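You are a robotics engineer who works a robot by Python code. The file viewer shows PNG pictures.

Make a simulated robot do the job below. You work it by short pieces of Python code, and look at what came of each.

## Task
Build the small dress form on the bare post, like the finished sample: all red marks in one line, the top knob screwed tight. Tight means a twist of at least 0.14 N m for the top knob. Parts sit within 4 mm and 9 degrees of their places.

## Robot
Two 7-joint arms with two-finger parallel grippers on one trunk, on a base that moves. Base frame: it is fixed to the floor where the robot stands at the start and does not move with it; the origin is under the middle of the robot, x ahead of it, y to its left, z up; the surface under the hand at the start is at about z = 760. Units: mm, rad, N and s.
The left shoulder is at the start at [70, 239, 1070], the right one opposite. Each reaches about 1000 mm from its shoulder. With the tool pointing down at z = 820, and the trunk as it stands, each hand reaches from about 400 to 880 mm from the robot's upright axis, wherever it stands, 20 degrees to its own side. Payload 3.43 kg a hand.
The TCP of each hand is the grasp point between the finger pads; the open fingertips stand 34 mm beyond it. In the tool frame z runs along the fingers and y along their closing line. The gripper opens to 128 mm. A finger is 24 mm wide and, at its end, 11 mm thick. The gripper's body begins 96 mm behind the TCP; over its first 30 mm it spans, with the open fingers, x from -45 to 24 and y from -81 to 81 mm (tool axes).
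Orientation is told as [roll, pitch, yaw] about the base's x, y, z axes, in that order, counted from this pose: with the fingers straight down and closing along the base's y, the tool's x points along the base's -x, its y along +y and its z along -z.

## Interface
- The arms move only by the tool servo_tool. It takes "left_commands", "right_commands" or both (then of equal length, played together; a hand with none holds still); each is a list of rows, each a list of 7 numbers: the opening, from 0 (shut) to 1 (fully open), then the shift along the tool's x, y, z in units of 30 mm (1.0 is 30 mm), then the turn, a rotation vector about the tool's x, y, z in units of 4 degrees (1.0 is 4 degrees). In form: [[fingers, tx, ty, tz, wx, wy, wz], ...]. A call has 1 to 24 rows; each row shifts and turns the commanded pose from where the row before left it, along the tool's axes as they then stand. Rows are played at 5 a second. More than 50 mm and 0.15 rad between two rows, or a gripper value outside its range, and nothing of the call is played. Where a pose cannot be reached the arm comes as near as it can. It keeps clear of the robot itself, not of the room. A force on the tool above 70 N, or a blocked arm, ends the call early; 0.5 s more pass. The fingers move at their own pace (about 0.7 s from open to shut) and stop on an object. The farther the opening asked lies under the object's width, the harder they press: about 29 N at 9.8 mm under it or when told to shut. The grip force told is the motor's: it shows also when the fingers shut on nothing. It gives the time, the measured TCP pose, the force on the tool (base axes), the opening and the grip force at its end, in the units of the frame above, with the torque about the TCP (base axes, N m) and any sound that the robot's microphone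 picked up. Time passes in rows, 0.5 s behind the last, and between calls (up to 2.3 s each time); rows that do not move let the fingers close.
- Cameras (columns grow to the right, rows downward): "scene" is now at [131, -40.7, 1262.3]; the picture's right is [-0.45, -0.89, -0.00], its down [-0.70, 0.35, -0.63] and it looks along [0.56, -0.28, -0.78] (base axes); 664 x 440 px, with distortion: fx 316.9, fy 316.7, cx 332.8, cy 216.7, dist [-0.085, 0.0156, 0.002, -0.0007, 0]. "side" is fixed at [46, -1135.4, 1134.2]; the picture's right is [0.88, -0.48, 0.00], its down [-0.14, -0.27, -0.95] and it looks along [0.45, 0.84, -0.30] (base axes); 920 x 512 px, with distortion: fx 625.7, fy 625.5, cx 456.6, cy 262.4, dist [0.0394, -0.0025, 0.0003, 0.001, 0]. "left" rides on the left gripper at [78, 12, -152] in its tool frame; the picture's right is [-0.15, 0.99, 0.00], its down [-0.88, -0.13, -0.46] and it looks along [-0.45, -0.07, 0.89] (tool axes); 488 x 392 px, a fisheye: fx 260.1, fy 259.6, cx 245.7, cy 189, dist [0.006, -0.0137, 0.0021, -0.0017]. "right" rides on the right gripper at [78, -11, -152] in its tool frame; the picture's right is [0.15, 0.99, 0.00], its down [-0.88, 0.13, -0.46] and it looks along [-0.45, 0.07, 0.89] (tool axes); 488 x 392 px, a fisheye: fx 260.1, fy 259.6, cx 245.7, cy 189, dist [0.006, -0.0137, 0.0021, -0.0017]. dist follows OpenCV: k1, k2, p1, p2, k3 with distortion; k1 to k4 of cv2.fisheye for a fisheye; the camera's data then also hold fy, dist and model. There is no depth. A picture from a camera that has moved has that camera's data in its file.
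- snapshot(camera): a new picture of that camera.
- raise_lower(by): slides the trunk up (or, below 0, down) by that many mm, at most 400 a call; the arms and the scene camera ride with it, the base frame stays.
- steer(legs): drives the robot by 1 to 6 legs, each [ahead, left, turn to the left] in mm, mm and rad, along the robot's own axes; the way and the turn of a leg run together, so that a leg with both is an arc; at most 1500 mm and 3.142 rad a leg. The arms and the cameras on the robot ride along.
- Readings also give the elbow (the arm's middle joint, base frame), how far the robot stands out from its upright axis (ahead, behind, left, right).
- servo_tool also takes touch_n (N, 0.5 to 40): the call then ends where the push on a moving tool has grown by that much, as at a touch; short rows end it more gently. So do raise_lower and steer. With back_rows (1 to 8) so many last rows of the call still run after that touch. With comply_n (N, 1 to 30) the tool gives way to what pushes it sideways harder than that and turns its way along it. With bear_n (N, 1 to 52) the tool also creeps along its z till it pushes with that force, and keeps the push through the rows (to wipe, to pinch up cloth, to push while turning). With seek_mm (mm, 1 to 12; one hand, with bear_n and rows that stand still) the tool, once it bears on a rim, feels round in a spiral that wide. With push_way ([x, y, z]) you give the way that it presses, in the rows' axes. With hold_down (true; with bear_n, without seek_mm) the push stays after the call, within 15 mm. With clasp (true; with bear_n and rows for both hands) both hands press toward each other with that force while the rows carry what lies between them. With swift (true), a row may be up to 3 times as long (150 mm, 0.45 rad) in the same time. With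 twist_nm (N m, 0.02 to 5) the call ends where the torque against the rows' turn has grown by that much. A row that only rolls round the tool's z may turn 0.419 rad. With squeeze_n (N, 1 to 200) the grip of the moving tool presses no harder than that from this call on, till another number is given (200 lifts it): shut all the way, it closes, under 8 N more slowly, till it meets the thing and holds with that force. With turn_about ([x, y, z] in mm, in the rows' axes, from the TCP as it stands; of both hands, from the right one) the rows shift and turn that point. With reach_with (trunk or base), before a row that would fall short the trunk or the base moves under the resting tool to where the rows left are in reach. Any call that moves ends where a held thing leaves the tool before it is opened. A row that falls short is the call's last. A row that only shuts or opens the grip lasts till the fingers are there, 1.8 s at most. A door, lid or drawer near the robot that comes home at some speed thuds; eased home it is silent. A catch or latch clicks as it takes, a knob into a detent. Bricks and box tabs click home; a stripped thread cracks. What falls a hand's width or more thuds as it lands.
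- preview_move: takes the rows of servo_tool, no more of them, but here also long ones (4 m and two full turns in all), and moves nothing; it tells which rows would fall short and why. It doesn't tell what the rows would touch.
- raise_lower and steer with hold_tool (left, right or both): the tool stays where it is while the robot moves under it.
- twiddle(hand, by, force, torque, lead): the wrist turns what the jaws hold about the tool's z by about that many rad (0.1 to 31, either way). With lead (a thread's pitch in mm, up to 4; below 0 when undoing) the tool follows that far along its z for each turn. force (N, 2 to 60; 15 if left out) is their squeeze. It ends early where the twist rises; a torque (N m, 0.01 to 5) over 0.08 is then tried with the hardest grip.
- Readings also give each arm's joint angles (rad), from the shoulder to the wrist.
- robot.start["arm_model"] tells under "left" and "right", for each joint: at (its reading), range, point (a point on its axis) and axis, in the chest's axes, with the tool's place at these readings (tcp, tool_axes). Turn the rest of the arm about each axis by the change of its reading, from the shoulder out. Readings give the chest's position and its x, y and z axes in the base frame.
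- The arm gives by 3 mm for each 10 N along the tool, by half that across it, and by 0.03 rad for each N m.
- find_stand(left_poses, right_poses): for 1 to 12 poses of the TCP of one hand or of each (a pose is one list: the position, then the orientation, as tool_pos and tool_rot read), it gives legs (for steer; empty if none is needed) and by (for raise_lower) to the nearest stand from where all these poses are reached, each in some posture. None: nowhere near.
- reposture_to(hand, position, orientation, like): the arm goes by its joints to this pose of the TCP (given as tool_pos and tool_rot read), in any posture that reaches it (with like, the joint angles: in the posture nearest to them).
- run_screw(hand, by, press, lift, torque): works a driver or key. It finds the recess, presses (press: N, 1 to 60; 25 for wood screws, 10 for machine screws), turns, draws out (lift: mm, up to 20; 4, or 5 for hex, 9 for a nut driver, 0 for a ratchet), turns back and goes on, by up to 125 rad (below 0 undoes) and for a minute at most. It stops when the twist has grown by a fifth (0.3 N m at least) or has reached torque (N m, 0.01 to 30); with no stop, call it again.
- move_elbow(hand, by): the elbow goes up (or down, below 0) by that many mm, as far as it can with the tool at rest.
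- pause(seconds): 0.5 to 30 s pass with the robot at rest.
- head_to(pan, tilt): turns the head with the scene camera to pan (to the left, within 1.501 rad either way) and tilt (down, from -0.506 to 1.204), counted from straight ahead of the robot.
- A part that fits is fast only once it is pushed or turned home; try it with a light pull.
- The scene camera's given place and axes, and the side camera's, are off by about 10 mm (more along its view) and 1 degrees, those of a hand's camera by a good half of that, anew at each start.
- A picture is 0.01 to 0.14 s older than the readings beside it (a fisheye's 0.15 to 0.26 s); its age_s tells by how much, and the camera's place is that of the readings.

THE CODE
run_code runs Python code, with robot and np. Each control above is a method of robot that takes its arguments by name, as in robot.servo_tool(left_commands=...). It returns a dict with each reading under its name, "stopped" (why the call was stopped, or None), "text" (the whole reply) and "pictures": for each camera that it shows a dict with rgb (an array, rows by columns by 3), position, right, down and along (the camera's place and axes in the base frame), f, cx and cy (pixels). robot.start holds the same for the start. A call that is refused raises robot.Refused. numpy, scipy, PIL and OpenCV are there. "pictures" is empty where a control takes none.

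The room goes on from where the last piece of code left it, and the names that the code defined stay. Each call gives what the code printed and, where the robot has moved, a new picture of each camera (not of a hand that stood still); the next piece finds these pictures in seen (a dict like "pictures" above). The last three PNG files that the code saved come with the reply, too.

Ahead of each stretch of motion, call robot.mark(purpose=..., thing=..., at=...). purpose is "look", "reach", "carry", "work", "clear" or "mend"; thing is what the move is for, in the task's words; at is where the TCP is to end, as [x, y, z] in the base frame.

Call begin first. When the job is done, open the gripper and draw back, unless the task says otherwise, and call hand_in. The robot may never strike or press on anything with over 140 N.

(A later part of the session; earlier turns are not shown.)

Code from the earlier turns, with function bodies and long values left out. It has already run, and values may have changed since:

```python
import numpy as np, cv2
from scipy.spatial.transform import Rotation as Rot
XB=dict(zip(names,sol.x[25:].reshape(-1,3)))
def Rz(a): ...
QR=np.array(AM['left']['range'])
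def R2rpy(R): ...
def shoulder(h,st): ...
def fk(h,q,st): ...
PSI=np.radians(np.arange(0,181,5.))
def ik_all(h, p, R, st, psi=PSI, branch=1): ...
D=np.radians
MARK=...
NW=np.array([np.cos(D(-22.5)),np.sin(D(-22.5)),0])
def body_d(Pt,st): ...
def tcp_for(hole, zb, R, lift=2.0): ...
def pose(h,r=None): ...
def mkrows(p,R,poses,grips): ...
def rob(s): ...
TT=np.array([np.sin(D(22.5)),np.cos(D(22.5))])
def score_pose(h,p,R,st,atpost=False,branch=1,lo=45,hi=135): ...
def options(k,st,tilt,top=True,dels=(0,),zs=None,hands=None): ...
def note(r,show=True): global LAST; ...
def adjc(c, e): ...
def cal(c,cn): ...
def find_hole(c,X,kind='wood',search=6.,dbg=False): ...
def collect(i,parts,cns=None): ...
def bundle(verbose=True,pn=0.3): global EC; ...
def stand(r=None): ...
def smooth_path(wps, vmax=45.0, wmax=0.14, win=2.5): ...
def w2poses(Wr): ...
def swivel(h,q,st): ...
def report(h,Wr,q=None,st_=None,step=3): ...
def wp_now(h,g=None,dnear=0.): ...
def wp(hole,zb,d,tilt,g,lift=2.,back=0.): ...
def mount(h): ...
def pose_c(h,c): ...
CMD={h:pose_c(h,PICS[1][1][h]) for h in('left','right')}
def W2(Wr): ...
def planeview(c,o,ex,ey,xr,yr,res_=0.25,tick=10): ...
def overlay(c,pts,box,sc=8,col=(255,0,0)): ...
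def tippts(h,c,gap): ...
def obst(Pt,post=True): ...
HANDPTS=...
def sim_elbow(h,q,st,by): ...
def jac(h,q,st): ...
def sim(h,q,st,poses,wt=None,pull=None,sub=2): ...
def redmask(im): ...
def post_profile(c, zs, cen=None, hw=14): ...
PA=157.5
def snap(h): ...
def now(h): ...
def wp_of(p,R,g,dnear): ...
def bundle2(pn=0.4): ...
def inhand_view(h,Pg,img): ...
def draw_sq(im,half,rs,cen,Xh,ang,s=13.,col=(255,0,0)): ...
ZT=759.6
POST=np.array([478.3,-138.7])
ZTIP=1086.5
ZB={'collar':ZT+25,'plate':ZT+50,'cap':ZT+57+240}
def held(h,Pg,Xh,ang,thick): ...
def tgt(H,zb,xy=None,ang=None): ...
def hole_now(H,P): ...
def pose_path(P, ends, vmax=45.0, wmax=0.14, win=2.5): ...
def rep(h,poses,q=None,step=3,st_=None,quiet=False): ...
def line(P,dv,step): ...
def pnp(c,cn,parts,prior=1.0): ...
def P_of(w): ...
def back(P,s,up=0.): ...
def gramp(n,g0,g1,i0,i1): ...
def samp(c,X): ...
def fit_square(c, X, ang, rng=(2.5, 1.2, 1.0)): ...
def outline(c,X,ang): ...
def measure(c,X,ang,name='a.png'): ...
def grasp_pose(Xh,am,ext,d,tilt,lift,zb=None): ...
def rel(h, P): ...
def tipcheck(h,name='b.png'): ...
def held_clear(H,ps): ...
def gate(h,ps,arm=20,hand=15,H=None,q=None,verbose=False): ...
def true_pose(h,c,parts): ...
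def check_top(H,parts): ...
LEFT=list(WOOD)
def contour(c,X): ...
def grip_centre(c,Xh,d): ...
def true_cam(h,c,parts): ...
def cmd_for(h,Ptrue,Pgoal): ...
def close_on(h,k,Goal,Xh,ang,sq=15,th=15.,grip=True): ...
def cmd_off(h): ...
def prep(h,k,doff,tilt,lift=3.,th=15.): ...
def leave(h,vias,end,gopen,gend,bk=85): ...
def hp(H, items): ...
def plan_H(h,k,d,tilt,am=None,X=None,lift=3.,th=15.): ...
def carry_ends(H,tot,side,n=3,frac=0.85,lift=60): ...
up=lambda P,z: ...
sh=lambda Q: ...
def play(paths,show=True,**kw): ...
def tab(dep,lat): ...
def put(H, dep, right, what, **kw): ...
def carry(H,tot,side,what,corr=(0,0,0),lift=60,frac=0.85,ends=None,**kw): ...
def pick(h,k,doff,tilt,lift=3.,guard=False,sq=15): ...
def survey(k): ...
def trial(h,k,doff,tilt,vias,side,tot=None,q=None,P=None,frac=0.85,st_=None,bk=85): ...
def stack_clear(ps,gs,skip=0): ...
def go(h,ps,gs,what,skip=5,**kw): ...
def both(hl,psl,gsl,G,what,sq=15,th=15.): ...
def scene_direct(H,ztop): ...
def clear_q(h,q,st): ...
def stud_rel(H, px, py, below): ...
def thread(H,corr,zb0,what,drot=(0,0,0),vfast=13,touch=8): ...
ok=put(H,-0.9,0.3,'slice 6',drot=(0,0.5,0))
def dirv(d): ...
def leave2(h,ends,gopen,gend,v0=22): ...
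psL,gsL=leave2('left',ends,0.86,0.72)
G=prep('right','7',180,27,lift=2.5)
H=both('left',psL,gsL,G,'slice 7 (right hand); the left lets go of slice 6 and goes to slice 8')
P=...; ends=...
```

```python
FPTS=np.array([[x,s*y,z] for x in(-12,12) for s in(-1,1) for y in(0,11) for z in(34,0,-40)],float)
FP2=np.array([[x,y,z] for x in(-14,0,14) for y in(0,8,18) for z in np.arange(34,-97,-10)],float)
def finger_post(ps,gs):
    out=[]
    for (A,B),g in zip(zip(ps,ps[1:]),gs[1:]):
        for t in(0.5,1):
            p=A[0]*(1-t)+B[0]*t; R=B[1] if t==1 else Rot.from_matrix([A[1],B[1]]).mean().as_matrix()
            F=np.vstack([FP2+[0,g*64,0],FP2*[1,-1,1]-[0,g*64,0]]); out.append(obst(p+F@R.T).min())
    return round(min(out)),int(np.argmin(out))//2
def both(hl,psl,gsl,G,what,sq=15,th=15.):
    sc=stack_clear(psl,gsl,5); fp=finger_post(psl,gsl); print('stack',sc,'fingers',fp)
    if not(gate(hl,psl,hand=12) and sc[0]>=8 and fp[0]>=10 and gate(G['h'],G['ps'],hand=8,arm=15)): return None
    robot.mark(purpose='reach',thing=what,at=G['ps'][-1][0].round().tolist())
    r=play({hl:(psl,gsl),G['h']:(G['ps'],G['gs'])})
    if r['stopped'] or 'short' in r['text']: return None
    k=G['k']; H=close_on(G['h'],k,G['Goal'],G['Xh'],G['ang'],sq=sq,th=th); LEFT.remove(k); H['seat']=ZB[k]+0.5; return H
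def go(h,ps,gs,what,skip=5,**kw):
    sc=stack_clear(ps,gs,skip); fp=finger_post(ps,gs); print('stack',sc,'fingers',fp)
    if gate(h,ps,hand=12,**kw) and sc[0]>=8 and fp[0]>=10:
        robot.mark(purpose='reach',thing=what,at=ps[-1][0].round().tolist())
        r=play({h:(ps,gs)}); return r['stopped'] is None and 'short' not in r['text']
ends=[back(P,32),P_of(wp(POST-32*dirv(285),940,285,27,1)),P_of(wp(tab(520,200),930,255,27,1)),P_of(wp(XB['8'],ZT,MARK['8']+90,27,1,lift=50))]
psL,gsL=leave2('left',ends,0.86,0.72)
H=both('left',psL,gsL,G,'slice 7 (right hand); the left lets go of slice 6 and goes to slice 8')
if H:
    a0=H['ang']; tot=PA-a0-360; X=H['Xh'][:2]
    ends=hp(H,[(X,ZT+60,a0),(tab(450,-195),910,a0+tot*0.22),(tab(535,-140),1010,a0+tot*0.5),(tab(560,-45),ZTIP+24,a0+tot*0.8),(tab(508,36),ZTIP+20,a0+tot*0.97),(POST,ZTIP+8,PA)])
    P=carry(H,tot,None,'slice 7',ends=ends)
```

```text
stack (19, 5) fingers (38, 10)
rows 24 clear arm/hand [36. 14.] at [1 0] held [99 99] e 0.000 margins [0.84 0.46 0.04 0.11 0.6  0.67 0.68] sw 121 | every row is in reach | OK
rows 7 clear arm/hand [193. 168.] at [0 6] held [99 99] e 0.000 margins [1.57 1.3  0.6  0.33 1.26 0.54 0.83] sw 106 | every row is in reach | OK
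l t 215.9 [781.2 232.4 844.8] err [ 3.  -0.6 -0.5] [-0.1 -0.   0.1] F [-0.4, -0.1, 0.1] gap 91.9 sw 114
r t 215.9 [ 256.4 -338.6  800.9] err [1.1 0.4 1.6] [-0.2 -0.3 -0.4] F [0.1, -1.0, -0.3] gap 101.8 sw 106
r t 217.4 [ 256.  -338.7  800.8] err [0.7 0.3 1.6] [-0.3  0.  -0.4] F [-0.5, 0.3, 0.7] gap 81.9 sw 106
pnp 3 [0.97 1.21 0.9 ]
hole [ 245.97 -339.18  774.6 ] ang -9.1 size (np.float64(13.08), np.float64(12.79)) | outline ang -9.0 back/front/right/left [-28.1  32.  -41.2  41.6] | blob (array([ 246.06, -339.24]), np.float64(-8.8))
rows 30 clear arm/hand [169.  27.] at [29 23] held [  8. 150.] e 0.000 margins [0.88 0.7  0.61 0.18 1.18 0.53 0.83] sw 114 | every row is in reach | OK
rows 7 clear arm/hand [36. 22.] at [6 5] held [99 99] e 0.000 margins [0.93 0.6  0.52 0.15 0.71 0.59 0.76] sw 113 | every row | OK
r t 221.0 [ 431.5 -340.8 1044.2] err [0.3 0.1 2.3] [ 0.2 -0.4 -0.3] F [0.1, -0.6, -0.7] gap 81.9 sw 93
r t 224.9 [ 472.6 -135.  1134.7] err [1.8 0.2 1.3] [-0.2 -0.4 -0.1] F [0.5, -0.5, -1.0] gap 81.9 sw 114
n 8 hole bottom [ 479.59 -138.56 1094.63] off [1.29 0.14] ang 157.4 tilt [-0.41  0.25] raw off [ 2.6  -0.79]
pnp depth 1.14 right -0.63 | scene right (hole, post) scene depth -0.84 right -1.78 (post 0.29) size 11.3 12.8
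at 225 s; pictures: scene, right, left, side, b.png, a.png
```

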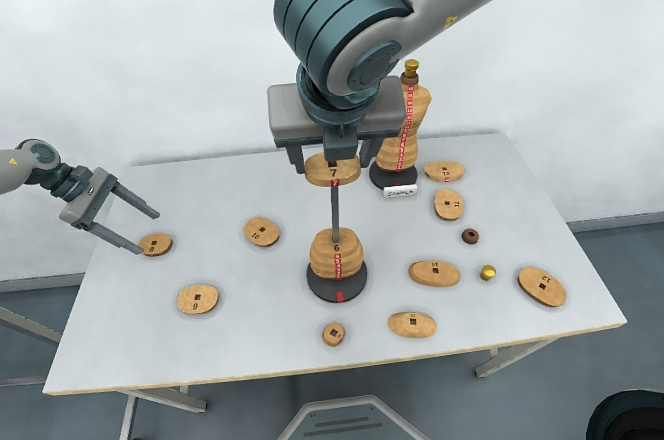

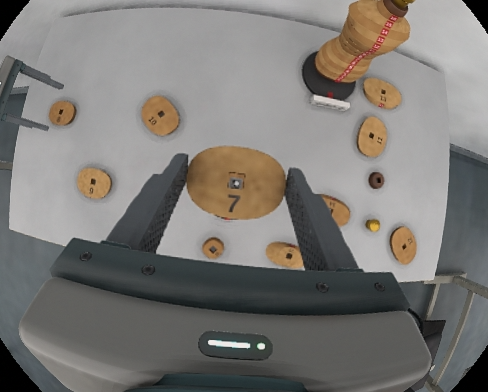

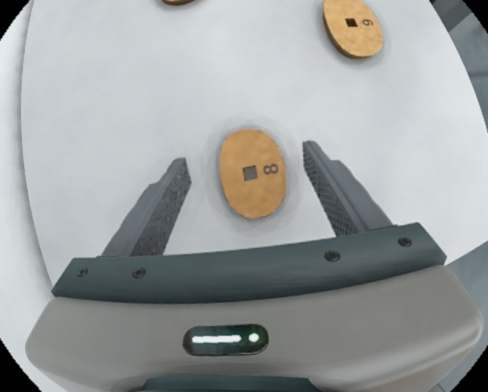

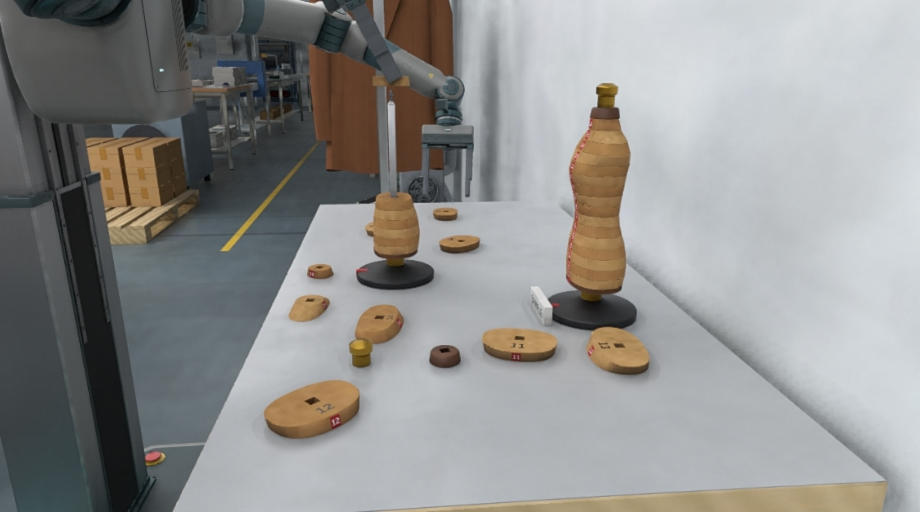

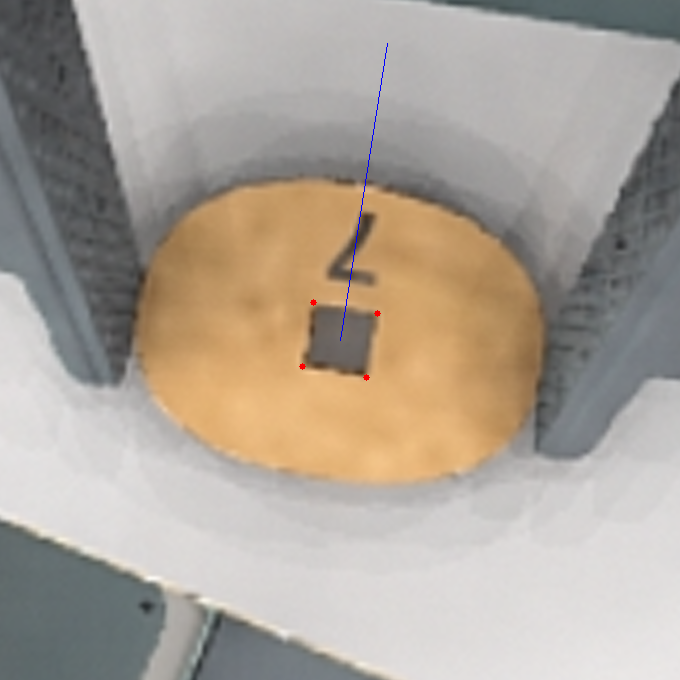

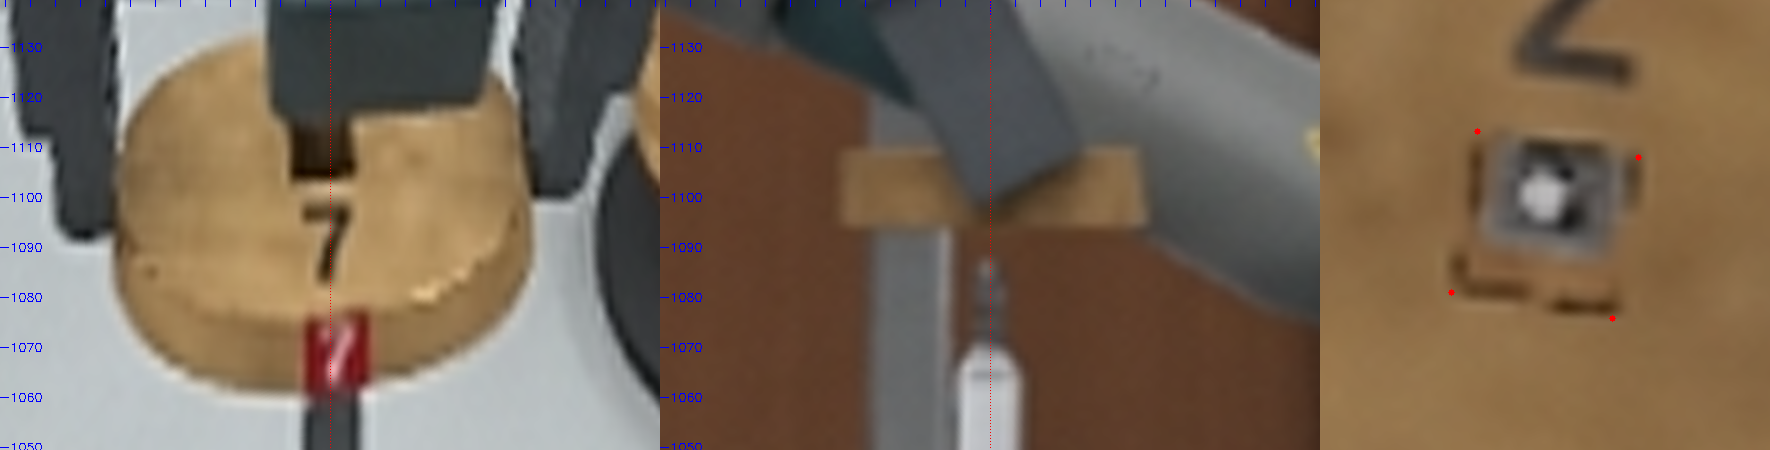

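```python
s1=stud_rel(H,1543,196,24); s2=stud_rel(H,1555,190,46); print(s1,s2)
ok=put(H,(s1[0]+s2[0]+2.2)/3,(s1[1]+s2[1]-1.3)/3,'slice 7',drot=(0.2,0.3,0)); print(ok); STACK=ZB['8']
def score_pose(h,p,R,st,atpost=False,branch=1,lo=60,hi=130):
    o=ik_all(h,p,R,st,branch=branch)
    if o is None: return np.full(len(PSI),-9.)
    Q,El,W,Sh=o
    m=np.minimum(Q-QR[:,0],QR[:,1]-Q); m[:,3]=np.minimum(Q[:,3]-0.25,QR[3,1]-Q[:,3]); m=m.min(1)
    t=np.linspace(0,1,9)[None,:,None]
    fa=El[:,None]*(1-t)+W*t; ua=Sh*(1-t)+El[:,None]*t
    c=np.minimum((obst(fa)-45).min(1),(obst(ua)-58).min(1))
    if not atpost: c=np.minimum(c,min(obst(p+HANDPTS@R.T).min()+20,(obst(W+np.linspace(0,70,4)[:,None]*R[:,2])-40).min()))
    c=np.minimum(c,(body_d(fa,st)-45).min(1)+20)
    s=np.minimum(m,c/120); s[(PSI<D(lo))|(PSI>D(hi))]=-9
    return s
for k in('11','12','13','14','15','16'):
  for tl in(0,15,27):
    print(k,tl,[(o[1],o[3][:2],o[4][:2]) for o in options(k,stand(),D(tl),True,(0,),hands='lr')[:4]])
```

```text
(1.81, -1.29) (2.16, -0.92)
r t 227.7 [ 470.4 -135.4 1084.3] err [1.8 0.1 1. ] [-0.2 -0.  -0.2] F [1.3, -0.2, -0.9] gap 81.9 sw 114
r t 230.7 [ 470.3 -135.4  953.4] err [1.7 0.2 0.5] [-0.1 -0.2 -0.1] F [0.6, 1.5, 1.1] gap 81.8 sw 113
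r t 232.1 [ 469.9 -135.8  948.1] err [ 1.2 -0.5  0.4] [-0.1 -0.1 -0.1] F [0.8, 0.1, 1.3] gap 81.9 sw 113
NOTE stopped in row 4 (right hand): the force on the tool changed by as much as  {}
seat: underside 907.6, expected 907.1 n 7 xy [-1.2  0.2]
True
11 0 [('rL', (0.48, 85), (0.46, 110)), ('rF', (0.39, 80), (0.46, 110)), ('rB', (0.45, 85), (0.46, 110)), ('rR', (0.48, 85), (-0.05, 80))]
11 15 [('rL', (0.25, 80), (0.37, 90)), ('rF', (0.66, 85), (0.28, 100)), ('rB', (0.21, 80), (0.44, 110)), ('rR', (0.53, 80), (-0.06, 95))]
11 27 [('rL', (0.18, 85), (0.33, 70)), ('rF', (0.74, 85), (0.15, 100)), ('rB', (-0.01, 70), (0.4, 115)), ('rR', (0.42, 105), (-0.09, 105))]
12 0 [('rF', (0.41, 90), (0.46, 110)), ('rB', (0.41, 90), (0.46, 110)), ('rL', (0.02, 70), (0.46, 110)), ('rR', (0.41, 90), (-0.05, 80))]
12 15 [('rF', (0.56, 100), (0.28, 100)), ('rB', (0.25, 75), (0.44, 110)), ('rL', (-0.02, 115), (0.37, 90)), ('rR', (0.39, 70), (-0.06, 95))]
12 27 [('rB', (0.16, 110), (0.41, 115)), ('rF', (0.55, 105), (0.15, 100)), ('rL', (0.03, 115), (0.32, 70)), ('rR', (0.42, 70), (-0.09, 105))]
13 0 [('rL', (0.17, 70), (0.46, 110)), ('rF', (0.19, 70), (0.46, 110)), ('rB', (0.19, 70), (0.46, 110)), ('rR', (0.36, 70), (-0.05, 80))]
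13 15 [('rL', (0.43, 70), (0.38, 90)), ('rF', (0.19, 70), (0.29, 100))]
13 27 [('rL', (0.27, 70), (0.32, 70)), ('rF', (0.2, 70), (0.15, 100))]
14 0 [('rF', (0.37, 90), (0.46, 110)), ('rB', (0.37, 90), (0.46, 110)), ('rL', (0.04, 70), (0.46, 110)), ('rR', (0.37, 90), (-0.05, 80))]
14 15 [('rF', (0.51, 100), (0.29, 100)), ('rB', (0.22, 75), (0.46, 115)), ('rL', (0.02, 120), (0.38, 90)), ('lB', (0.02, 70), (0.5, 115))]
14 27 [('rF', (0.48, 100), (0.15, 100)), ('lB', (0.13, 70), (0.42, 115)), ('rB', (0.12, 110), (0.41, 115)), ('rL', (0.07, 120), (0.32, 70))]
15 0 [('lF', (0.23, 70), (0.55, 115)), ('lB', (0.23, 70), (0.55, 115)), ('rL', (0.11, 90), (0.47, 110)), ('lR', (0.11, 95), (0.55, 115))]
15 15 [('rF', (0.26, 80), (0.29, 105)), ('rL', (0.2, 95), (0.38, 90)), ('lB', (0.21, 75), (0.51, 115)), ('lR', (0.05, 85), (0.45, 95))]
15 27 [('rL', (0.26, 105), (0.33, 70)), ('rF', (0.43, 90), (0.15, 100)), ('lB', (0.13, 80), (0.42, 115)), ('lR', (-0.05, 80), (0.37, 75))]
16 0 [('rL', (0.31, 85), (0.47, 110)), ('lR', (0.32, 85), (0.55, 115)), ('rF', (0.31, 85), (0.47, 110)), ('rB', (0.31, 85), (0.47, 110))]
16 15 [('rL', (0.32, 70), (0.39, 90)), ('lB', (0.33, 70), (0.51, 115)), ('lR', (0.17, 70), (0.46, 95)), ('rB', (0.18, 85), (0.48, 115))]
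16 27 [('lB', (0.38, 70), (0.42, 120)), ('rL', (0.12, 70), (0.33, 70)), ('lR', (0.07, 100), (0.38, 75)), ('rF', (0.08, 70), (0.16, 100))]
at 232 s; pictures: scene, right, side
```

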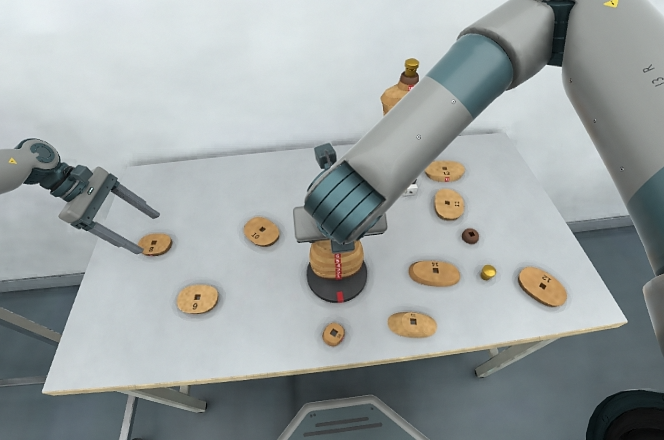

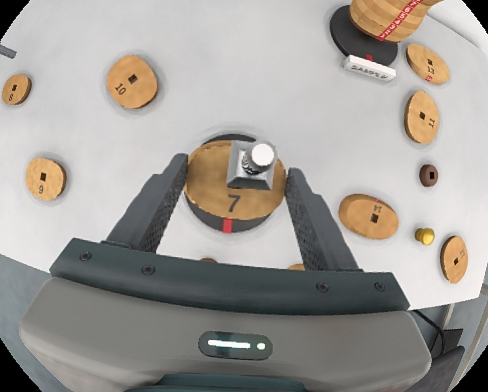

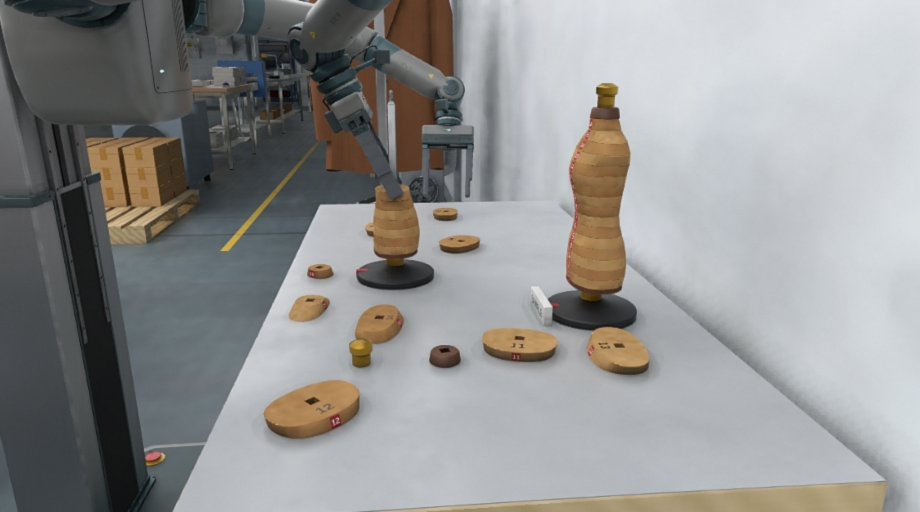

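```python
P=CMD['right']
ends=[back(P,28),P_of(wp(POST-25*dirv(35),955,35,27,1)),P_of(wp(tab(545,-90),945,52,22,1)),P_of(wp(XB['11'],ZT,MARK['11']+180,15,1,lift=50))]
psR,gsR=leave2('right',ends,0.84,1.0)
G=prep('left','8',90,27,lift=3)
H=both('right',psR,gsR,G,'slice 8 (left hand); the right lets go of slice 7 and goes to slice 11')
if H: P=carry(H,PA-H['ang'],(60,105),'slice 8')
```

```text
8 pnp 2 [ 2.7 -0.1 -1.9]
hole [774.32 226.62 774.6 ] ang 150.9 size (np.float64(12.91), np.float64(13.01)) | outline ang 151.6 back/front/right/left [-28.6  33.3 -43.   42.4] | blob (array([774.15, 226.54]), np.float64(-27.6))
width 61.7 contact along -1.3 -0.4 across -2.4
stack (18, 5) fingers (28, 11)
rows 22 clear arm/hand [36. 23.] at [1 1] held [99 99] e 0.000 margins [0.8  0.62 0.06 0.06 0.65 0.59 0.76] sw 127 | every row is in reach | OK
rows 7 clear arm/hand [266. 229.] at [0 0] held [99 99] e 0.000 margins [1.46 1.38 0.53 1.21 1.95 0.92 1.28] sw 117 | every row is in reach | OK
r t 237.7 [ 508.  -495.3  847.3] err [ 1.  -1.2  1.7] [-0.1 -0.4 -0. ] F [0.1, -0.4, 0.9] gap 128.1 sw 114
l t 237.7 [776.8 232.9 800.9] err [ 3.2 -2.5  0.7] [-0.   0.1 -0. ] F [-0.6, 0.0, 0.2] gap 81.9 sw 116
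l t 239.2 [776.5 233.  801.6] err [ 2.9 -2.4  1.4] [-0.1  0.1  0.1] F [0.8, 0.1, -0.7] gap 60.3 sw 116
pnp 0 [-0.05 -2.28  3.77]
hole [774.24 229.38 774.6 ] ang 150.9 size (np.float64(12.91), np.float64(12.77)) | outline ang 151.6 back/front/right/left [-28.8  32.9 -42.9  42.3] | blob (array([774.22, 229.35]), np.float64(-28.2))
rows 19 clear arm/hand [169.  72.] at [18 18] held [  8. 257.] e 0.000 margins [0.84 0.88 0.51 0.39 1.73 0.95 1.28] sw 115 | every row is in reach | OK
rows 6 clear arm/hand [37. 20.] at [5 5] held [99 99] e 0.000 margins [0.88 0.79 0.38 0.37 1.24 1.27 2.88] sw 121 | every row | OK
l t 244.5 [ 482.4 -133.9 1133.8] err [ 2.6 -1.4  0.6] [-0.1 -0.   0.2] F [0.6, -0.3, -0.3] gap 60.3 sw 116
n 4 hole bottom [ 480.57 -141.01 1094.81] off [ 2.27 -2.31] ang 157.6 tilt [-0.02  0.11] raw off [ 3.28 -1.65]
pnp depth 2.98 right 1.26 | scene right (hole, post) scene depth -11.68 right -6.44 (post 0.29) size 10.5 12.8
at 244 s; pictures: scene, right, left, side, b.png, a.png
```

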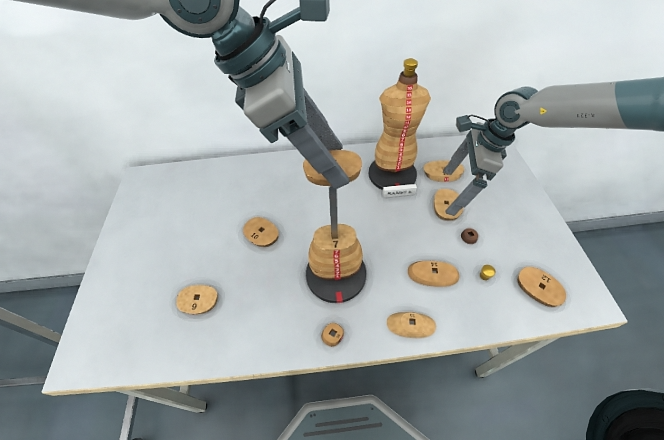

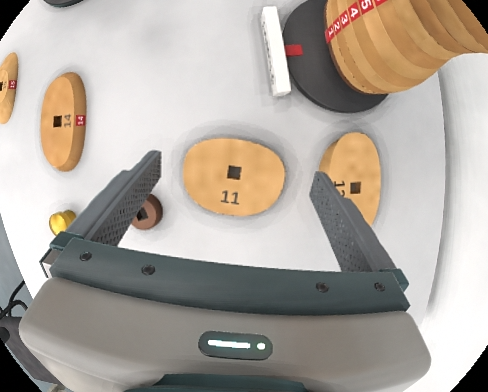

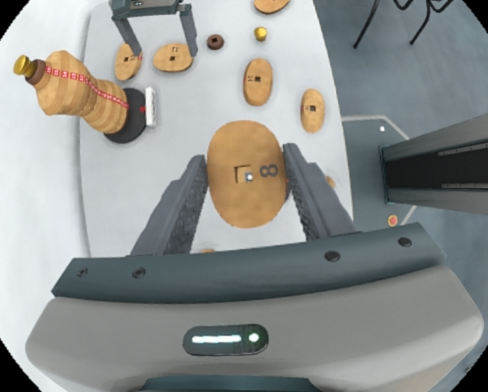

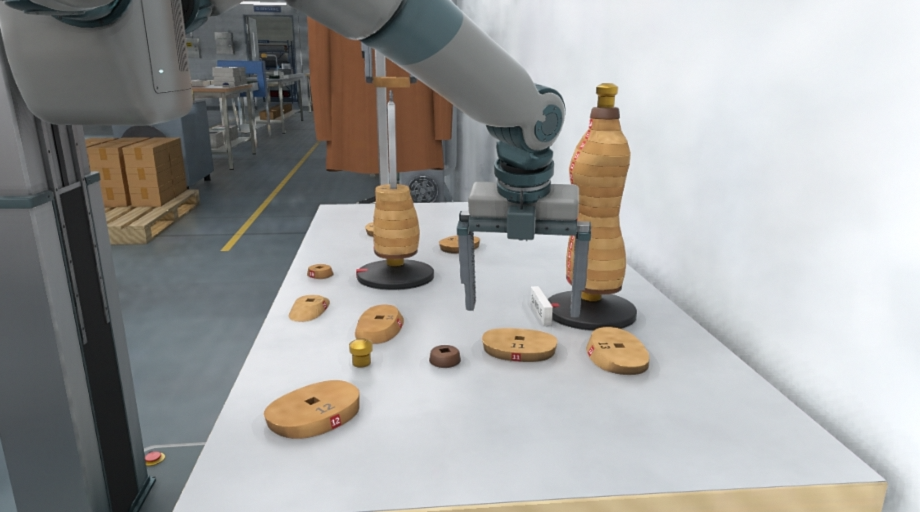

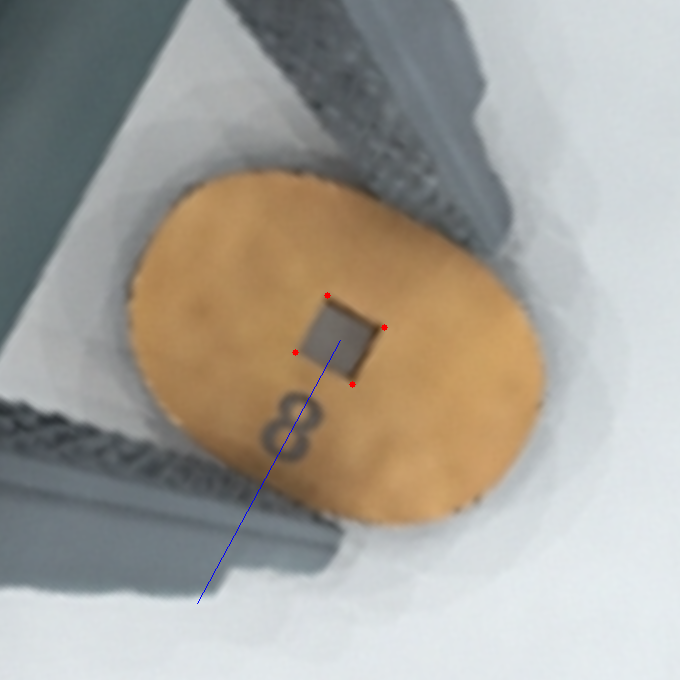

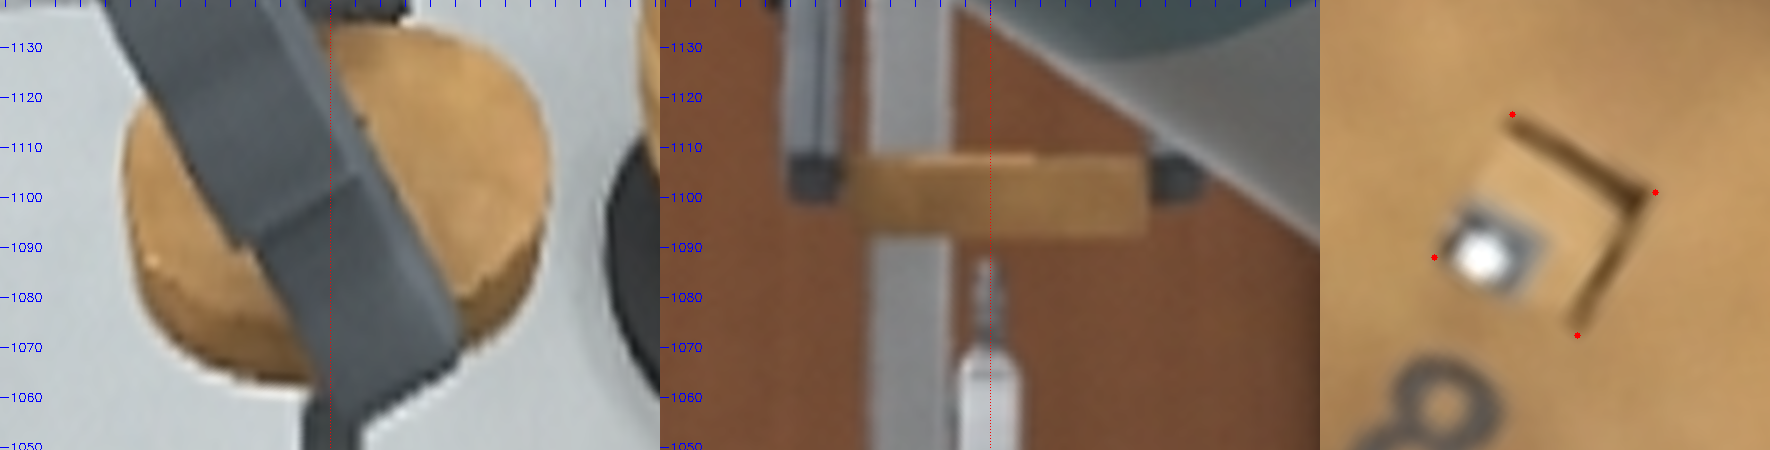

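```python
s1=stud_rel(H,1481,257,22); print(s1); H['hb'][2]=1093.3
def next_same(h,k,doff,tilt,vias,gopen,gend,tot=None,side=None,lift=2.5,ends=None,bk=80,sq=15):
    P=CMD[h]; e=([back(P,bk,4)] if bk else [])+vias+[P_of(wp(XB[k],ZT,MARK[k]+doff,tilt,1,lift=50))]
    ps,gs=leave2(h,e,gopen,gend,v0=28)
    if not go(h,ps,gs,'slice %s, after letting go'%k): return None
    H=pick(h,k,doff,tilt,lift=lift,guard=True,sq=sq)
    if H:
        tot_=PA-H['ang']+(tot or 0); carry(H,tot_,side,'slice '+k,ends=ends(H,tot_) if ends else None)
    return H
if put(H,(s1[0]+3.6)/2,s1[1],'slice 8'):
    STACK=ZB['9']
    H=next_same('left','9',90,27,[P_of(wp(tab(485,200),950,246,27,1))],0.66,0.75,side=(45,115))
```

```text
(3.6, 2.38)
l t 247.4 [ 479.  -131.7 1085.5] err [ 1.6 -2.7  1.1] [-0.3 -0.1  0.2] F [1.5, -0.3, 1.1] gap 60.3 sw 118
l t 250.2 [ 479.4 -131.3  969.7] err [ 1.6 -2.2  0.7] [-0.1 -0.1  0.2] F [-0.2, 0.8, 0.2] gap 60.3 sw 122
l t 251.5 [ 479.2 -131.4  962.9] err [ 1.3 -2.3  0.7] [-0.2 -0.   0.2] F [0.7, -1.3, 1.0] gap 60.3 sw 122
NOTE stopped in row 3 (left hand): the force on the tool changed by as much as w {}
seat: underside 923.3, expected 922.1 n 5 xy [-1.2  0.5]
stack (47, 5) fingers (32, 0)
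rows 16 clear arm/hand [38. 21.] at [0 1] held [99 99] e 0.000 margins [0.94 0.79 0.18 0.27 1.24 1.36 1.98] sw 120 | every row is in reach | OK
l t 255.7 [579.8 171.7 845.1] err [ 2.   0.9 -0.2] [-0.3 -0.2  0.4] F [0.2, 0.2, 0.6] gap 96.5 sw 114
9 pnp 2 [ 1.1  0.7 -2.2]
hole [574.27 163.97 774.6 ] ang 150.6 size (np.float64(12.98), np.float64(12.78)) | outline ang 151.1 back/front/right/left [-30.1  37.3 -46.1  45.8] | blob (array([574.25, 163.87]), np.float64(-28.7))
width 67.2 contact along -0.6 0.0 across -3.6
rows 7 clear arm/hand [351. 284.] at [3 3] held [99 99] e 0.000 margins [1.36 1.39 0.37 0.46 1.45 1.27 1.94] sw 117 | every row is in reach | OK
l t 258.8 [575.3 171.8 799.8] err [ 1.3 -0.2 -0.3] [-0.1 -0.2  0.3] F [0.9, 0.5, 0.3] gap 87.4 sw 117
l t 260.3 [575.6 171.8 799.7] err [ 1.6 -0.3 -0.4] [-0.   0.1  0.2] F [-0.3, 0.6, -0.5] gap 65.3 sw 117
pnp 0 [ 0.43 -1.07  2.43]
hole [573.77 165.85 774.6 ] ang 151.3 size (np.float64(12.86), np.float64(12.88)) | outline ang 151.2 back/front/right/left [-30.1  37.1 -46.3  45.6] | blob (array([573.74, 165.79]), np.float64(-28.8))
rows 17 clear arm/hand [168.  71.] at [16 16] held [  8. 254.] e 0.000 margins [0.89 0.9  0.39 0.27 1.45 1.02 1.95] sw 111 | every row is in reach | OK
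rows 6 clear arm/hand [43. 21.] at [5 5] held [99 99] e 0.000 margins [0.93 0.84 0.49 0.36 1.26 1.2  2.9 ] sw 115 | every row | OK
l t 264.8 [ 480.6 -131.6 1131.2] err [ 1.8  0.1 -1.5] [-0.2 -0.2 -0.2] F [-0.1, -1.2, -1.2] gap 65.3 sw 110
n 4 hole bottom [ 478.69 -138.92 1092.98] off [ 0.39 -0.22] ang 157.3 tilt [-0.17  0.18] raw off [1.19 0.34]
pnp depth 0.44 right 0.06 | scene right (hole, post) scene depth -8.70 right -6.26 (post 0.28) size 15.1 12.1
at 265 s; pictures: scene, left, side, b.png, a.png
```

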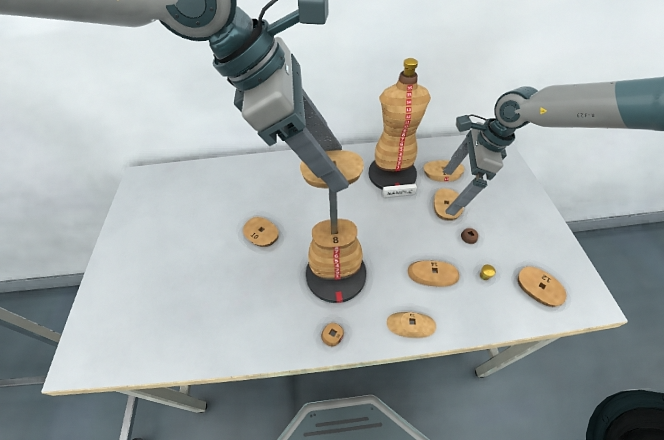

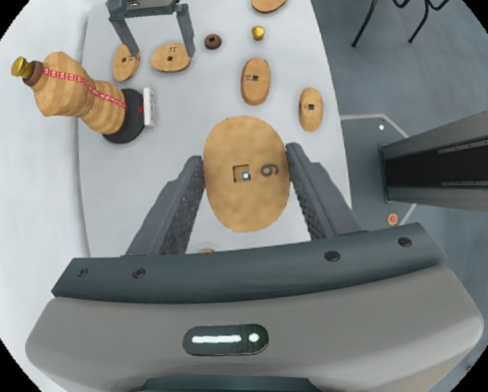

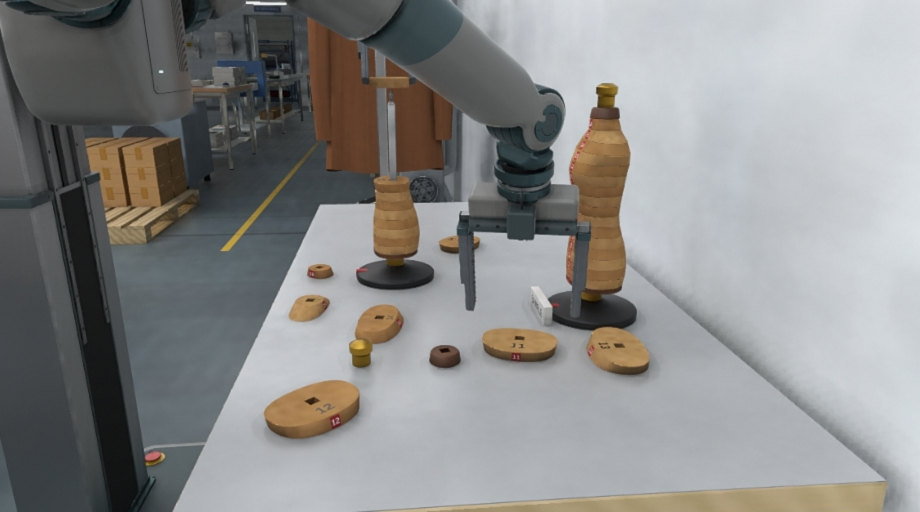

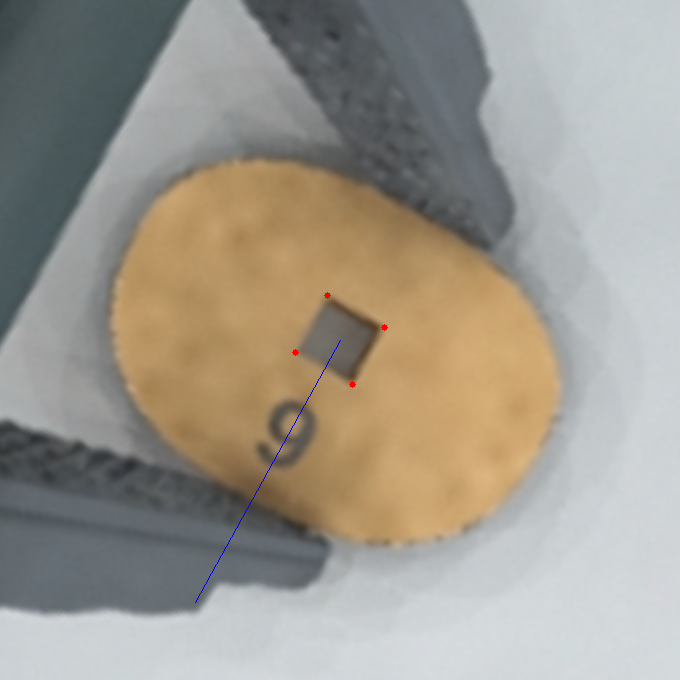

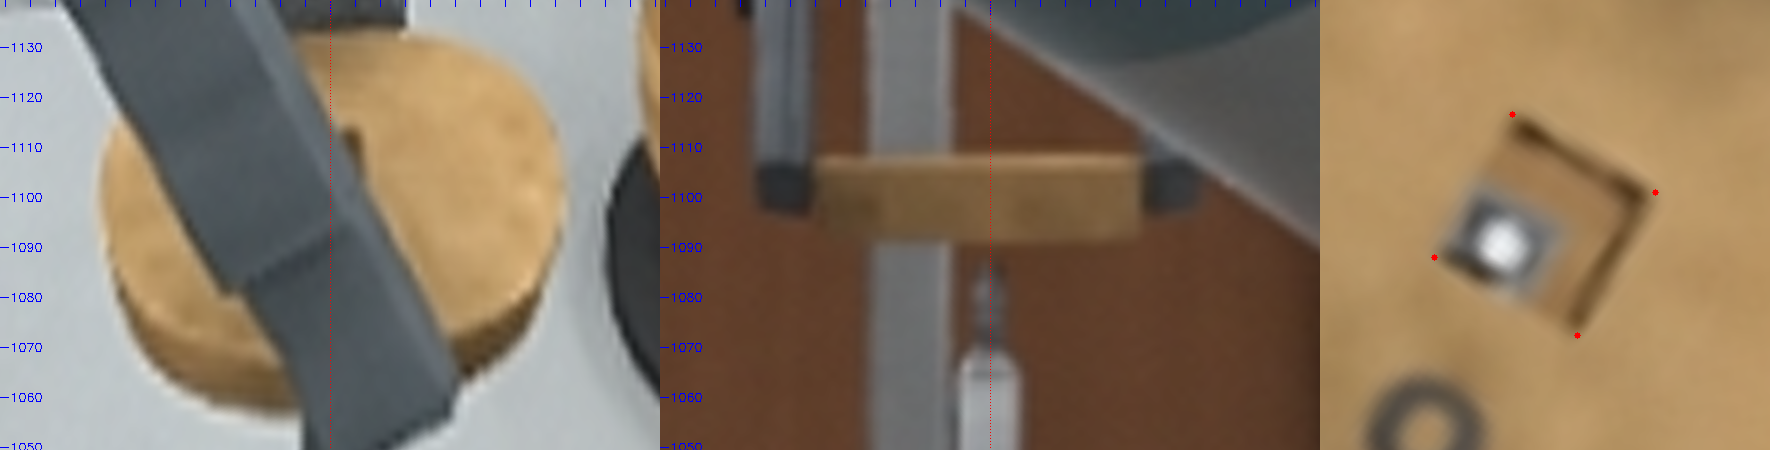

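```python
s1=stud_rel(H,1501,245,21.5); print(s1); H['hb'][2]=1092.5
def scene_direct(H,z): return ''
if put(H,(s1[0]+1.0)/2,s1[1]-0.2,'slice 9'):
    STACK=ZB['10']
    H=next_same('left','10',90,27,[P_of(wp(tab(540,165),960,232,27,1))],0.70,0.8,side=(85,90))
```

```text
(1.73, 1.27)
l t 267.6 [ 479.  -131.  1083.8] err [ 1.1 -0.8 -1. ] [-0.2 -0.1 -0.1] F [0.0, -0.3, 0.2] gap 65.3 sw 112
l t 270.1 [ 479.2 -130.3  984. ] err [ 1.3 -0.1 -0.4] [-0.2 -0.  -0.1] F [-2.6, -0.3, -0.3] gap 65.3 sw 115
l t 271.6 [ 479.2 -130.7  976.4] err [ 1.8 -0.5 -0.4] [-0.2  0.1 -0.2] F [-1.3, -0.5, 0.3] gap 65.3 sw 115
NOTE stopped in row 4 (left hand): the force on the tool changed by as much as w {}
seat: underside 937.6, expected 937.1 n 5 xy [-0.4  0.9]
stack (43, 8) fingers (34, 1)
rows 15 clear arm/hand [44. 22.] at [0 0] held [99 99] e 0.000 margins [1.03 0.85 0.49 0.33 1.25 0.8  1.25] sw 107 | every row is in reach | OK
l t 275.8 [680.  -27.  847.6] err [-0.6  1.5  2.2] [-0.   0.1 -0. ] F [0.5, 0.1, -0.7] gap 102.8 sw 106
10 pnp 0 [-0.8  1.4  2.5]
hole [673.82 -31.61 774.6 ] ang 112.6 size (np.float64(12.96), np.float64(13.01)) | outline ang 113.2 back/front/right/left [-31.4  41.8 -49.2  48.3] | blob (array([673.92, -31.56]), np.float64(20.8))
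width 73.1 contact along -0.2 -1.6 across -5.2
rows 7 clear arm/hand [197. 191.] at [0 0] held [99 99] e 0.000 margins [1.52 0.91 0.66 1.2  1.79 0.8  1.2 ] sw 107 | every row is in reach | OK
l t 278.4 [680.8 -24.1 797. ] err [0.3 0.8 1.7] [-0.2 -0.1 -0.3] F [-0.6, -0.9, -0.1] gap 92.9 sw 106
l t 279.9 [680.9 -23.6 796. ] err [0.4 1.2 0.6] [ 0.  -0.   0.1] F [-0.2, 0.5, -0.1] gap 71.5 sw 106
pnp 0 [ 0.17 -0.19 -2.02]
hole [673.12 -30.65 774.6 ] ang 114.2 size (np.float64(13.11), np.float64(13.06)) | outline ang 113.3 back/front/right/left [-31.5  42.3 -49.1  48.7] | blob (array([673.  , -30.73]), np.float64(23.0))
rows 16 clear arm/hand [169.  69.] at [15 15] held [  8. 251.] e 0.000 margins [0.88 0.9  0.67 0.39 1.7  0.8  1.21] sw 112 | every row is in reach | OK
rows 5 clear arm/hand [53. 23.] at [4 4] held [99 99] e 0.000 margins [0.91 0.84 0.46 0.35 1.3  1.23 2.92] sw 117 | every row | OK
l t 283.7 [ 477.8 -127.7 1133.3] err [-0.2  1.2  0.5] [-0.1 -0.  -0.2] F [0.5, 0.5, 0.0] gap 71.5 sw 114
n 4 hole bottom [ 478.17 -136.03 1095.41] off [-0.13  2.67] ang 157.2 tilt [-0.03  0.06] raw off [0.11 0.51]
pnp depth -1.14 right -2.42 | scene right (hole, post)
at 284 s; pictures: scene, left, side, b.png, a.png
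```

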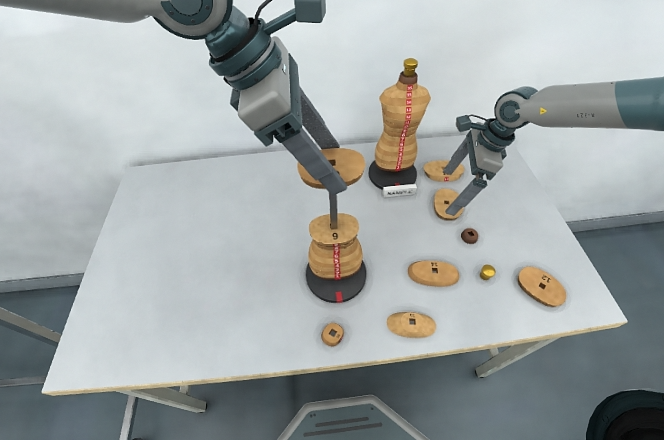

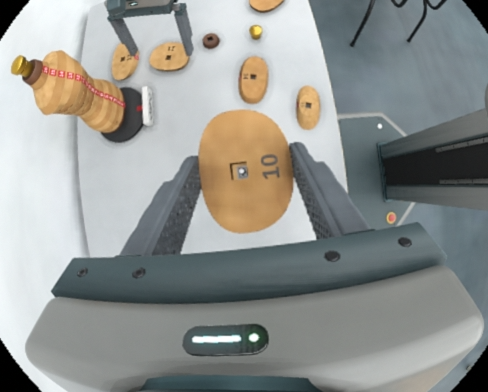

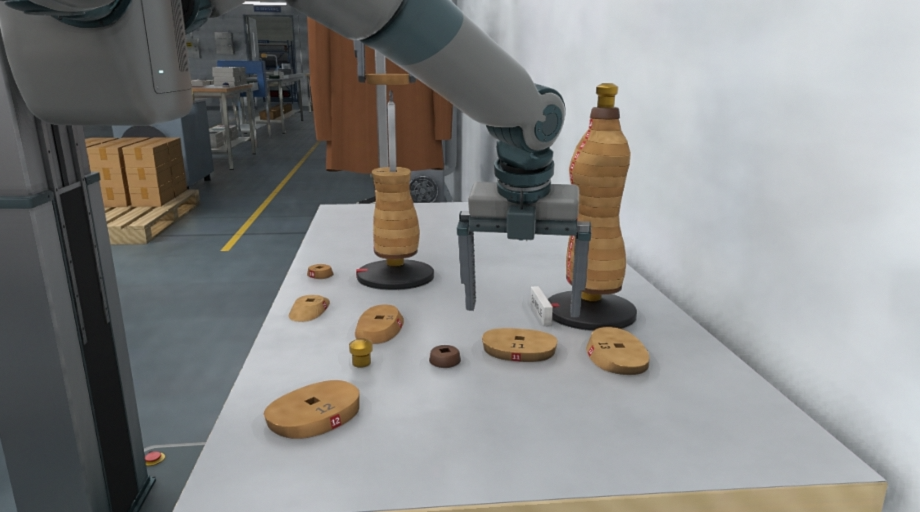

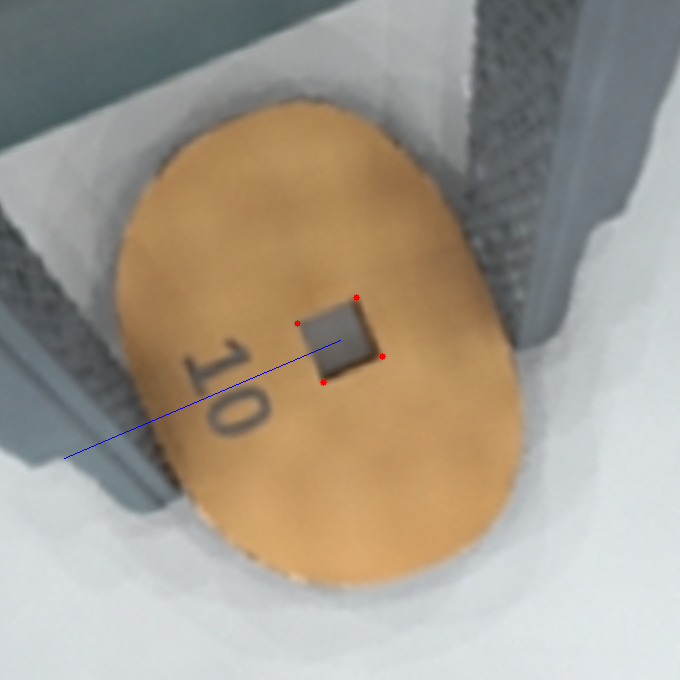

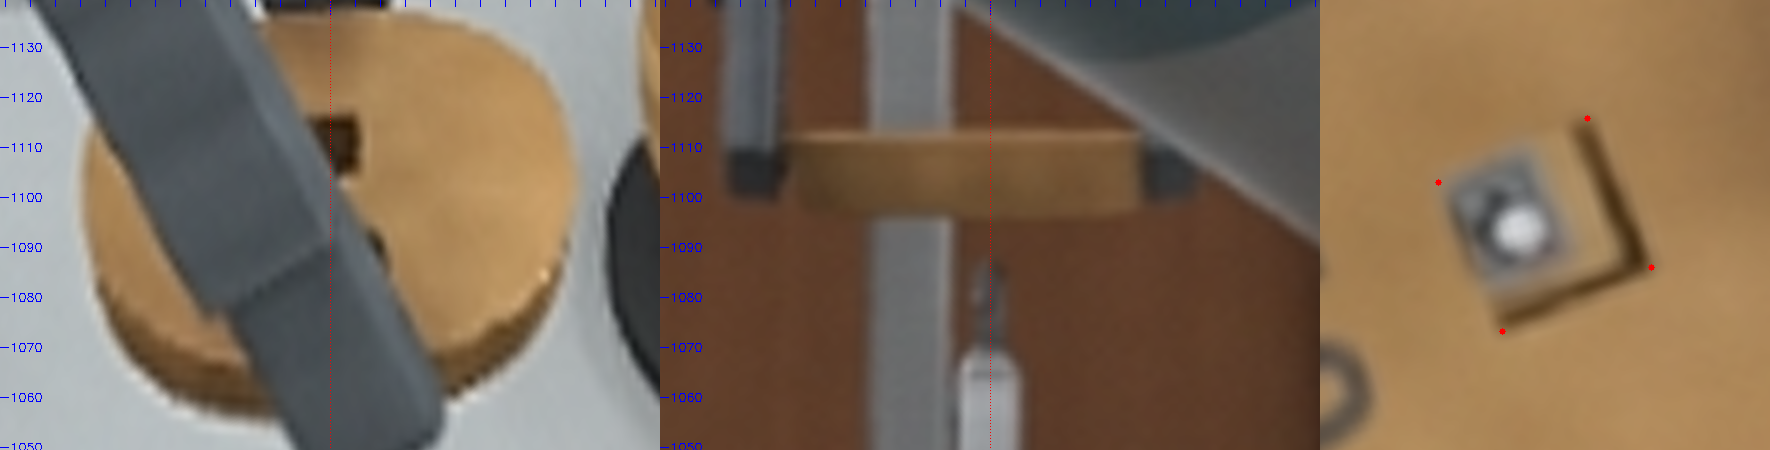

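```python
s1=stud_rel(H,1519,229,26); print(s1); H['hb'][2]=1097
if put(H,(s1[0]+0.0)/2,s1[1]-0.2,'slice 10'):
    STACK=ZB['11']; P=CMD['left']
    psL,gsL=leave2('left',[back(P,80,4),P_of(wp(tab(505,330),1000,247.5,27,1))],0.75,0.75,v0=28)
    G=prep('right','11',180,15,lift=3)
    H=both('left',psL,gsL,G,'slice 11 (right hand); the left lets go of slice 10 and draws back')
    if H: P=carry(H,PA-H['ang'],tab(50,-115),'slice 11')
```

```text
(0.02, -1.27)
l t 286.6 [ 477.7 -127.9 1081.4] err [0.3 2.3 1.1] [ 0.1  0.1 -0.3] F [0.8, 2.3, 1.5] gap 71.5 sw 116
l t 288.9 [ 478.  -128.6  996.5] err [0.4 1.  1.7] [ 0.1 -0.1 -0.3] F [1.6, 1.5, 0.1] gap 71.5 sw 120
l t 290.4 [ 479.  -128.5  989.2] err [1.1 0.9 1.7] [-0.1  0.1 -0.2] F [-0.5, -0.8, 1.0] gap 71.5 sw 120
NOTE stopped in row 4 (left hand): the force on the tool changed by as much as w {}
seat: underside 950.6, expected 952.1 n 4 xy [-0.2 -0. ]
11 pnp 3 [-0.5 -2.   0.9]
hole [ 507.07 -494.16  774.6 ] ang -131.0 size (np.float64(12.87), np.float64(12.84)) | outline ang -129.6 back/front/right/left [-33.7  44.3 -51.   51.4] | blob (array([ 507.09, -493.92]), np.float64(-40.4))
width 102.4 contact along -1.3 -1.4 across -0.2
stack (48, 5) fingers (36, 2)
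rows 13 clear arm/hand [52. 23.] at [0 1] held [99 99] e 0.000 margins [0.91 0.82 0.41 0.29 1.31 1.03 2.24] sw 104 | every row is in reach | OK
rows 7 clear arm/hand [113.  57.] at [6 6] held [99 99] e 0.000 margins [1.36 1.24 0.45 0.97 1.53 1.15 2.23] sw 117 | every row is in reach | OK
Traceback (most recent call last):
  File "code65", line 7, in <module>
    H=both('left',psL,gsL,G,'slice 11 (right hand); the left lets go of slice 10 and draws back')
  File "code60", line 15, in both
    r=play({hl:(psl,gsl),G['h']:(G['ps'],G['gs'])})
  File "code46", line 16, in play
    r=robot.servo_tool(**{h+'_commands':rows[h][0][i:i+m] for h in rows},**kw); note(r,False)
Refused: 1.00078125 is not a number from 0 to 1
at 290 s; pictures: scene, left, side
```

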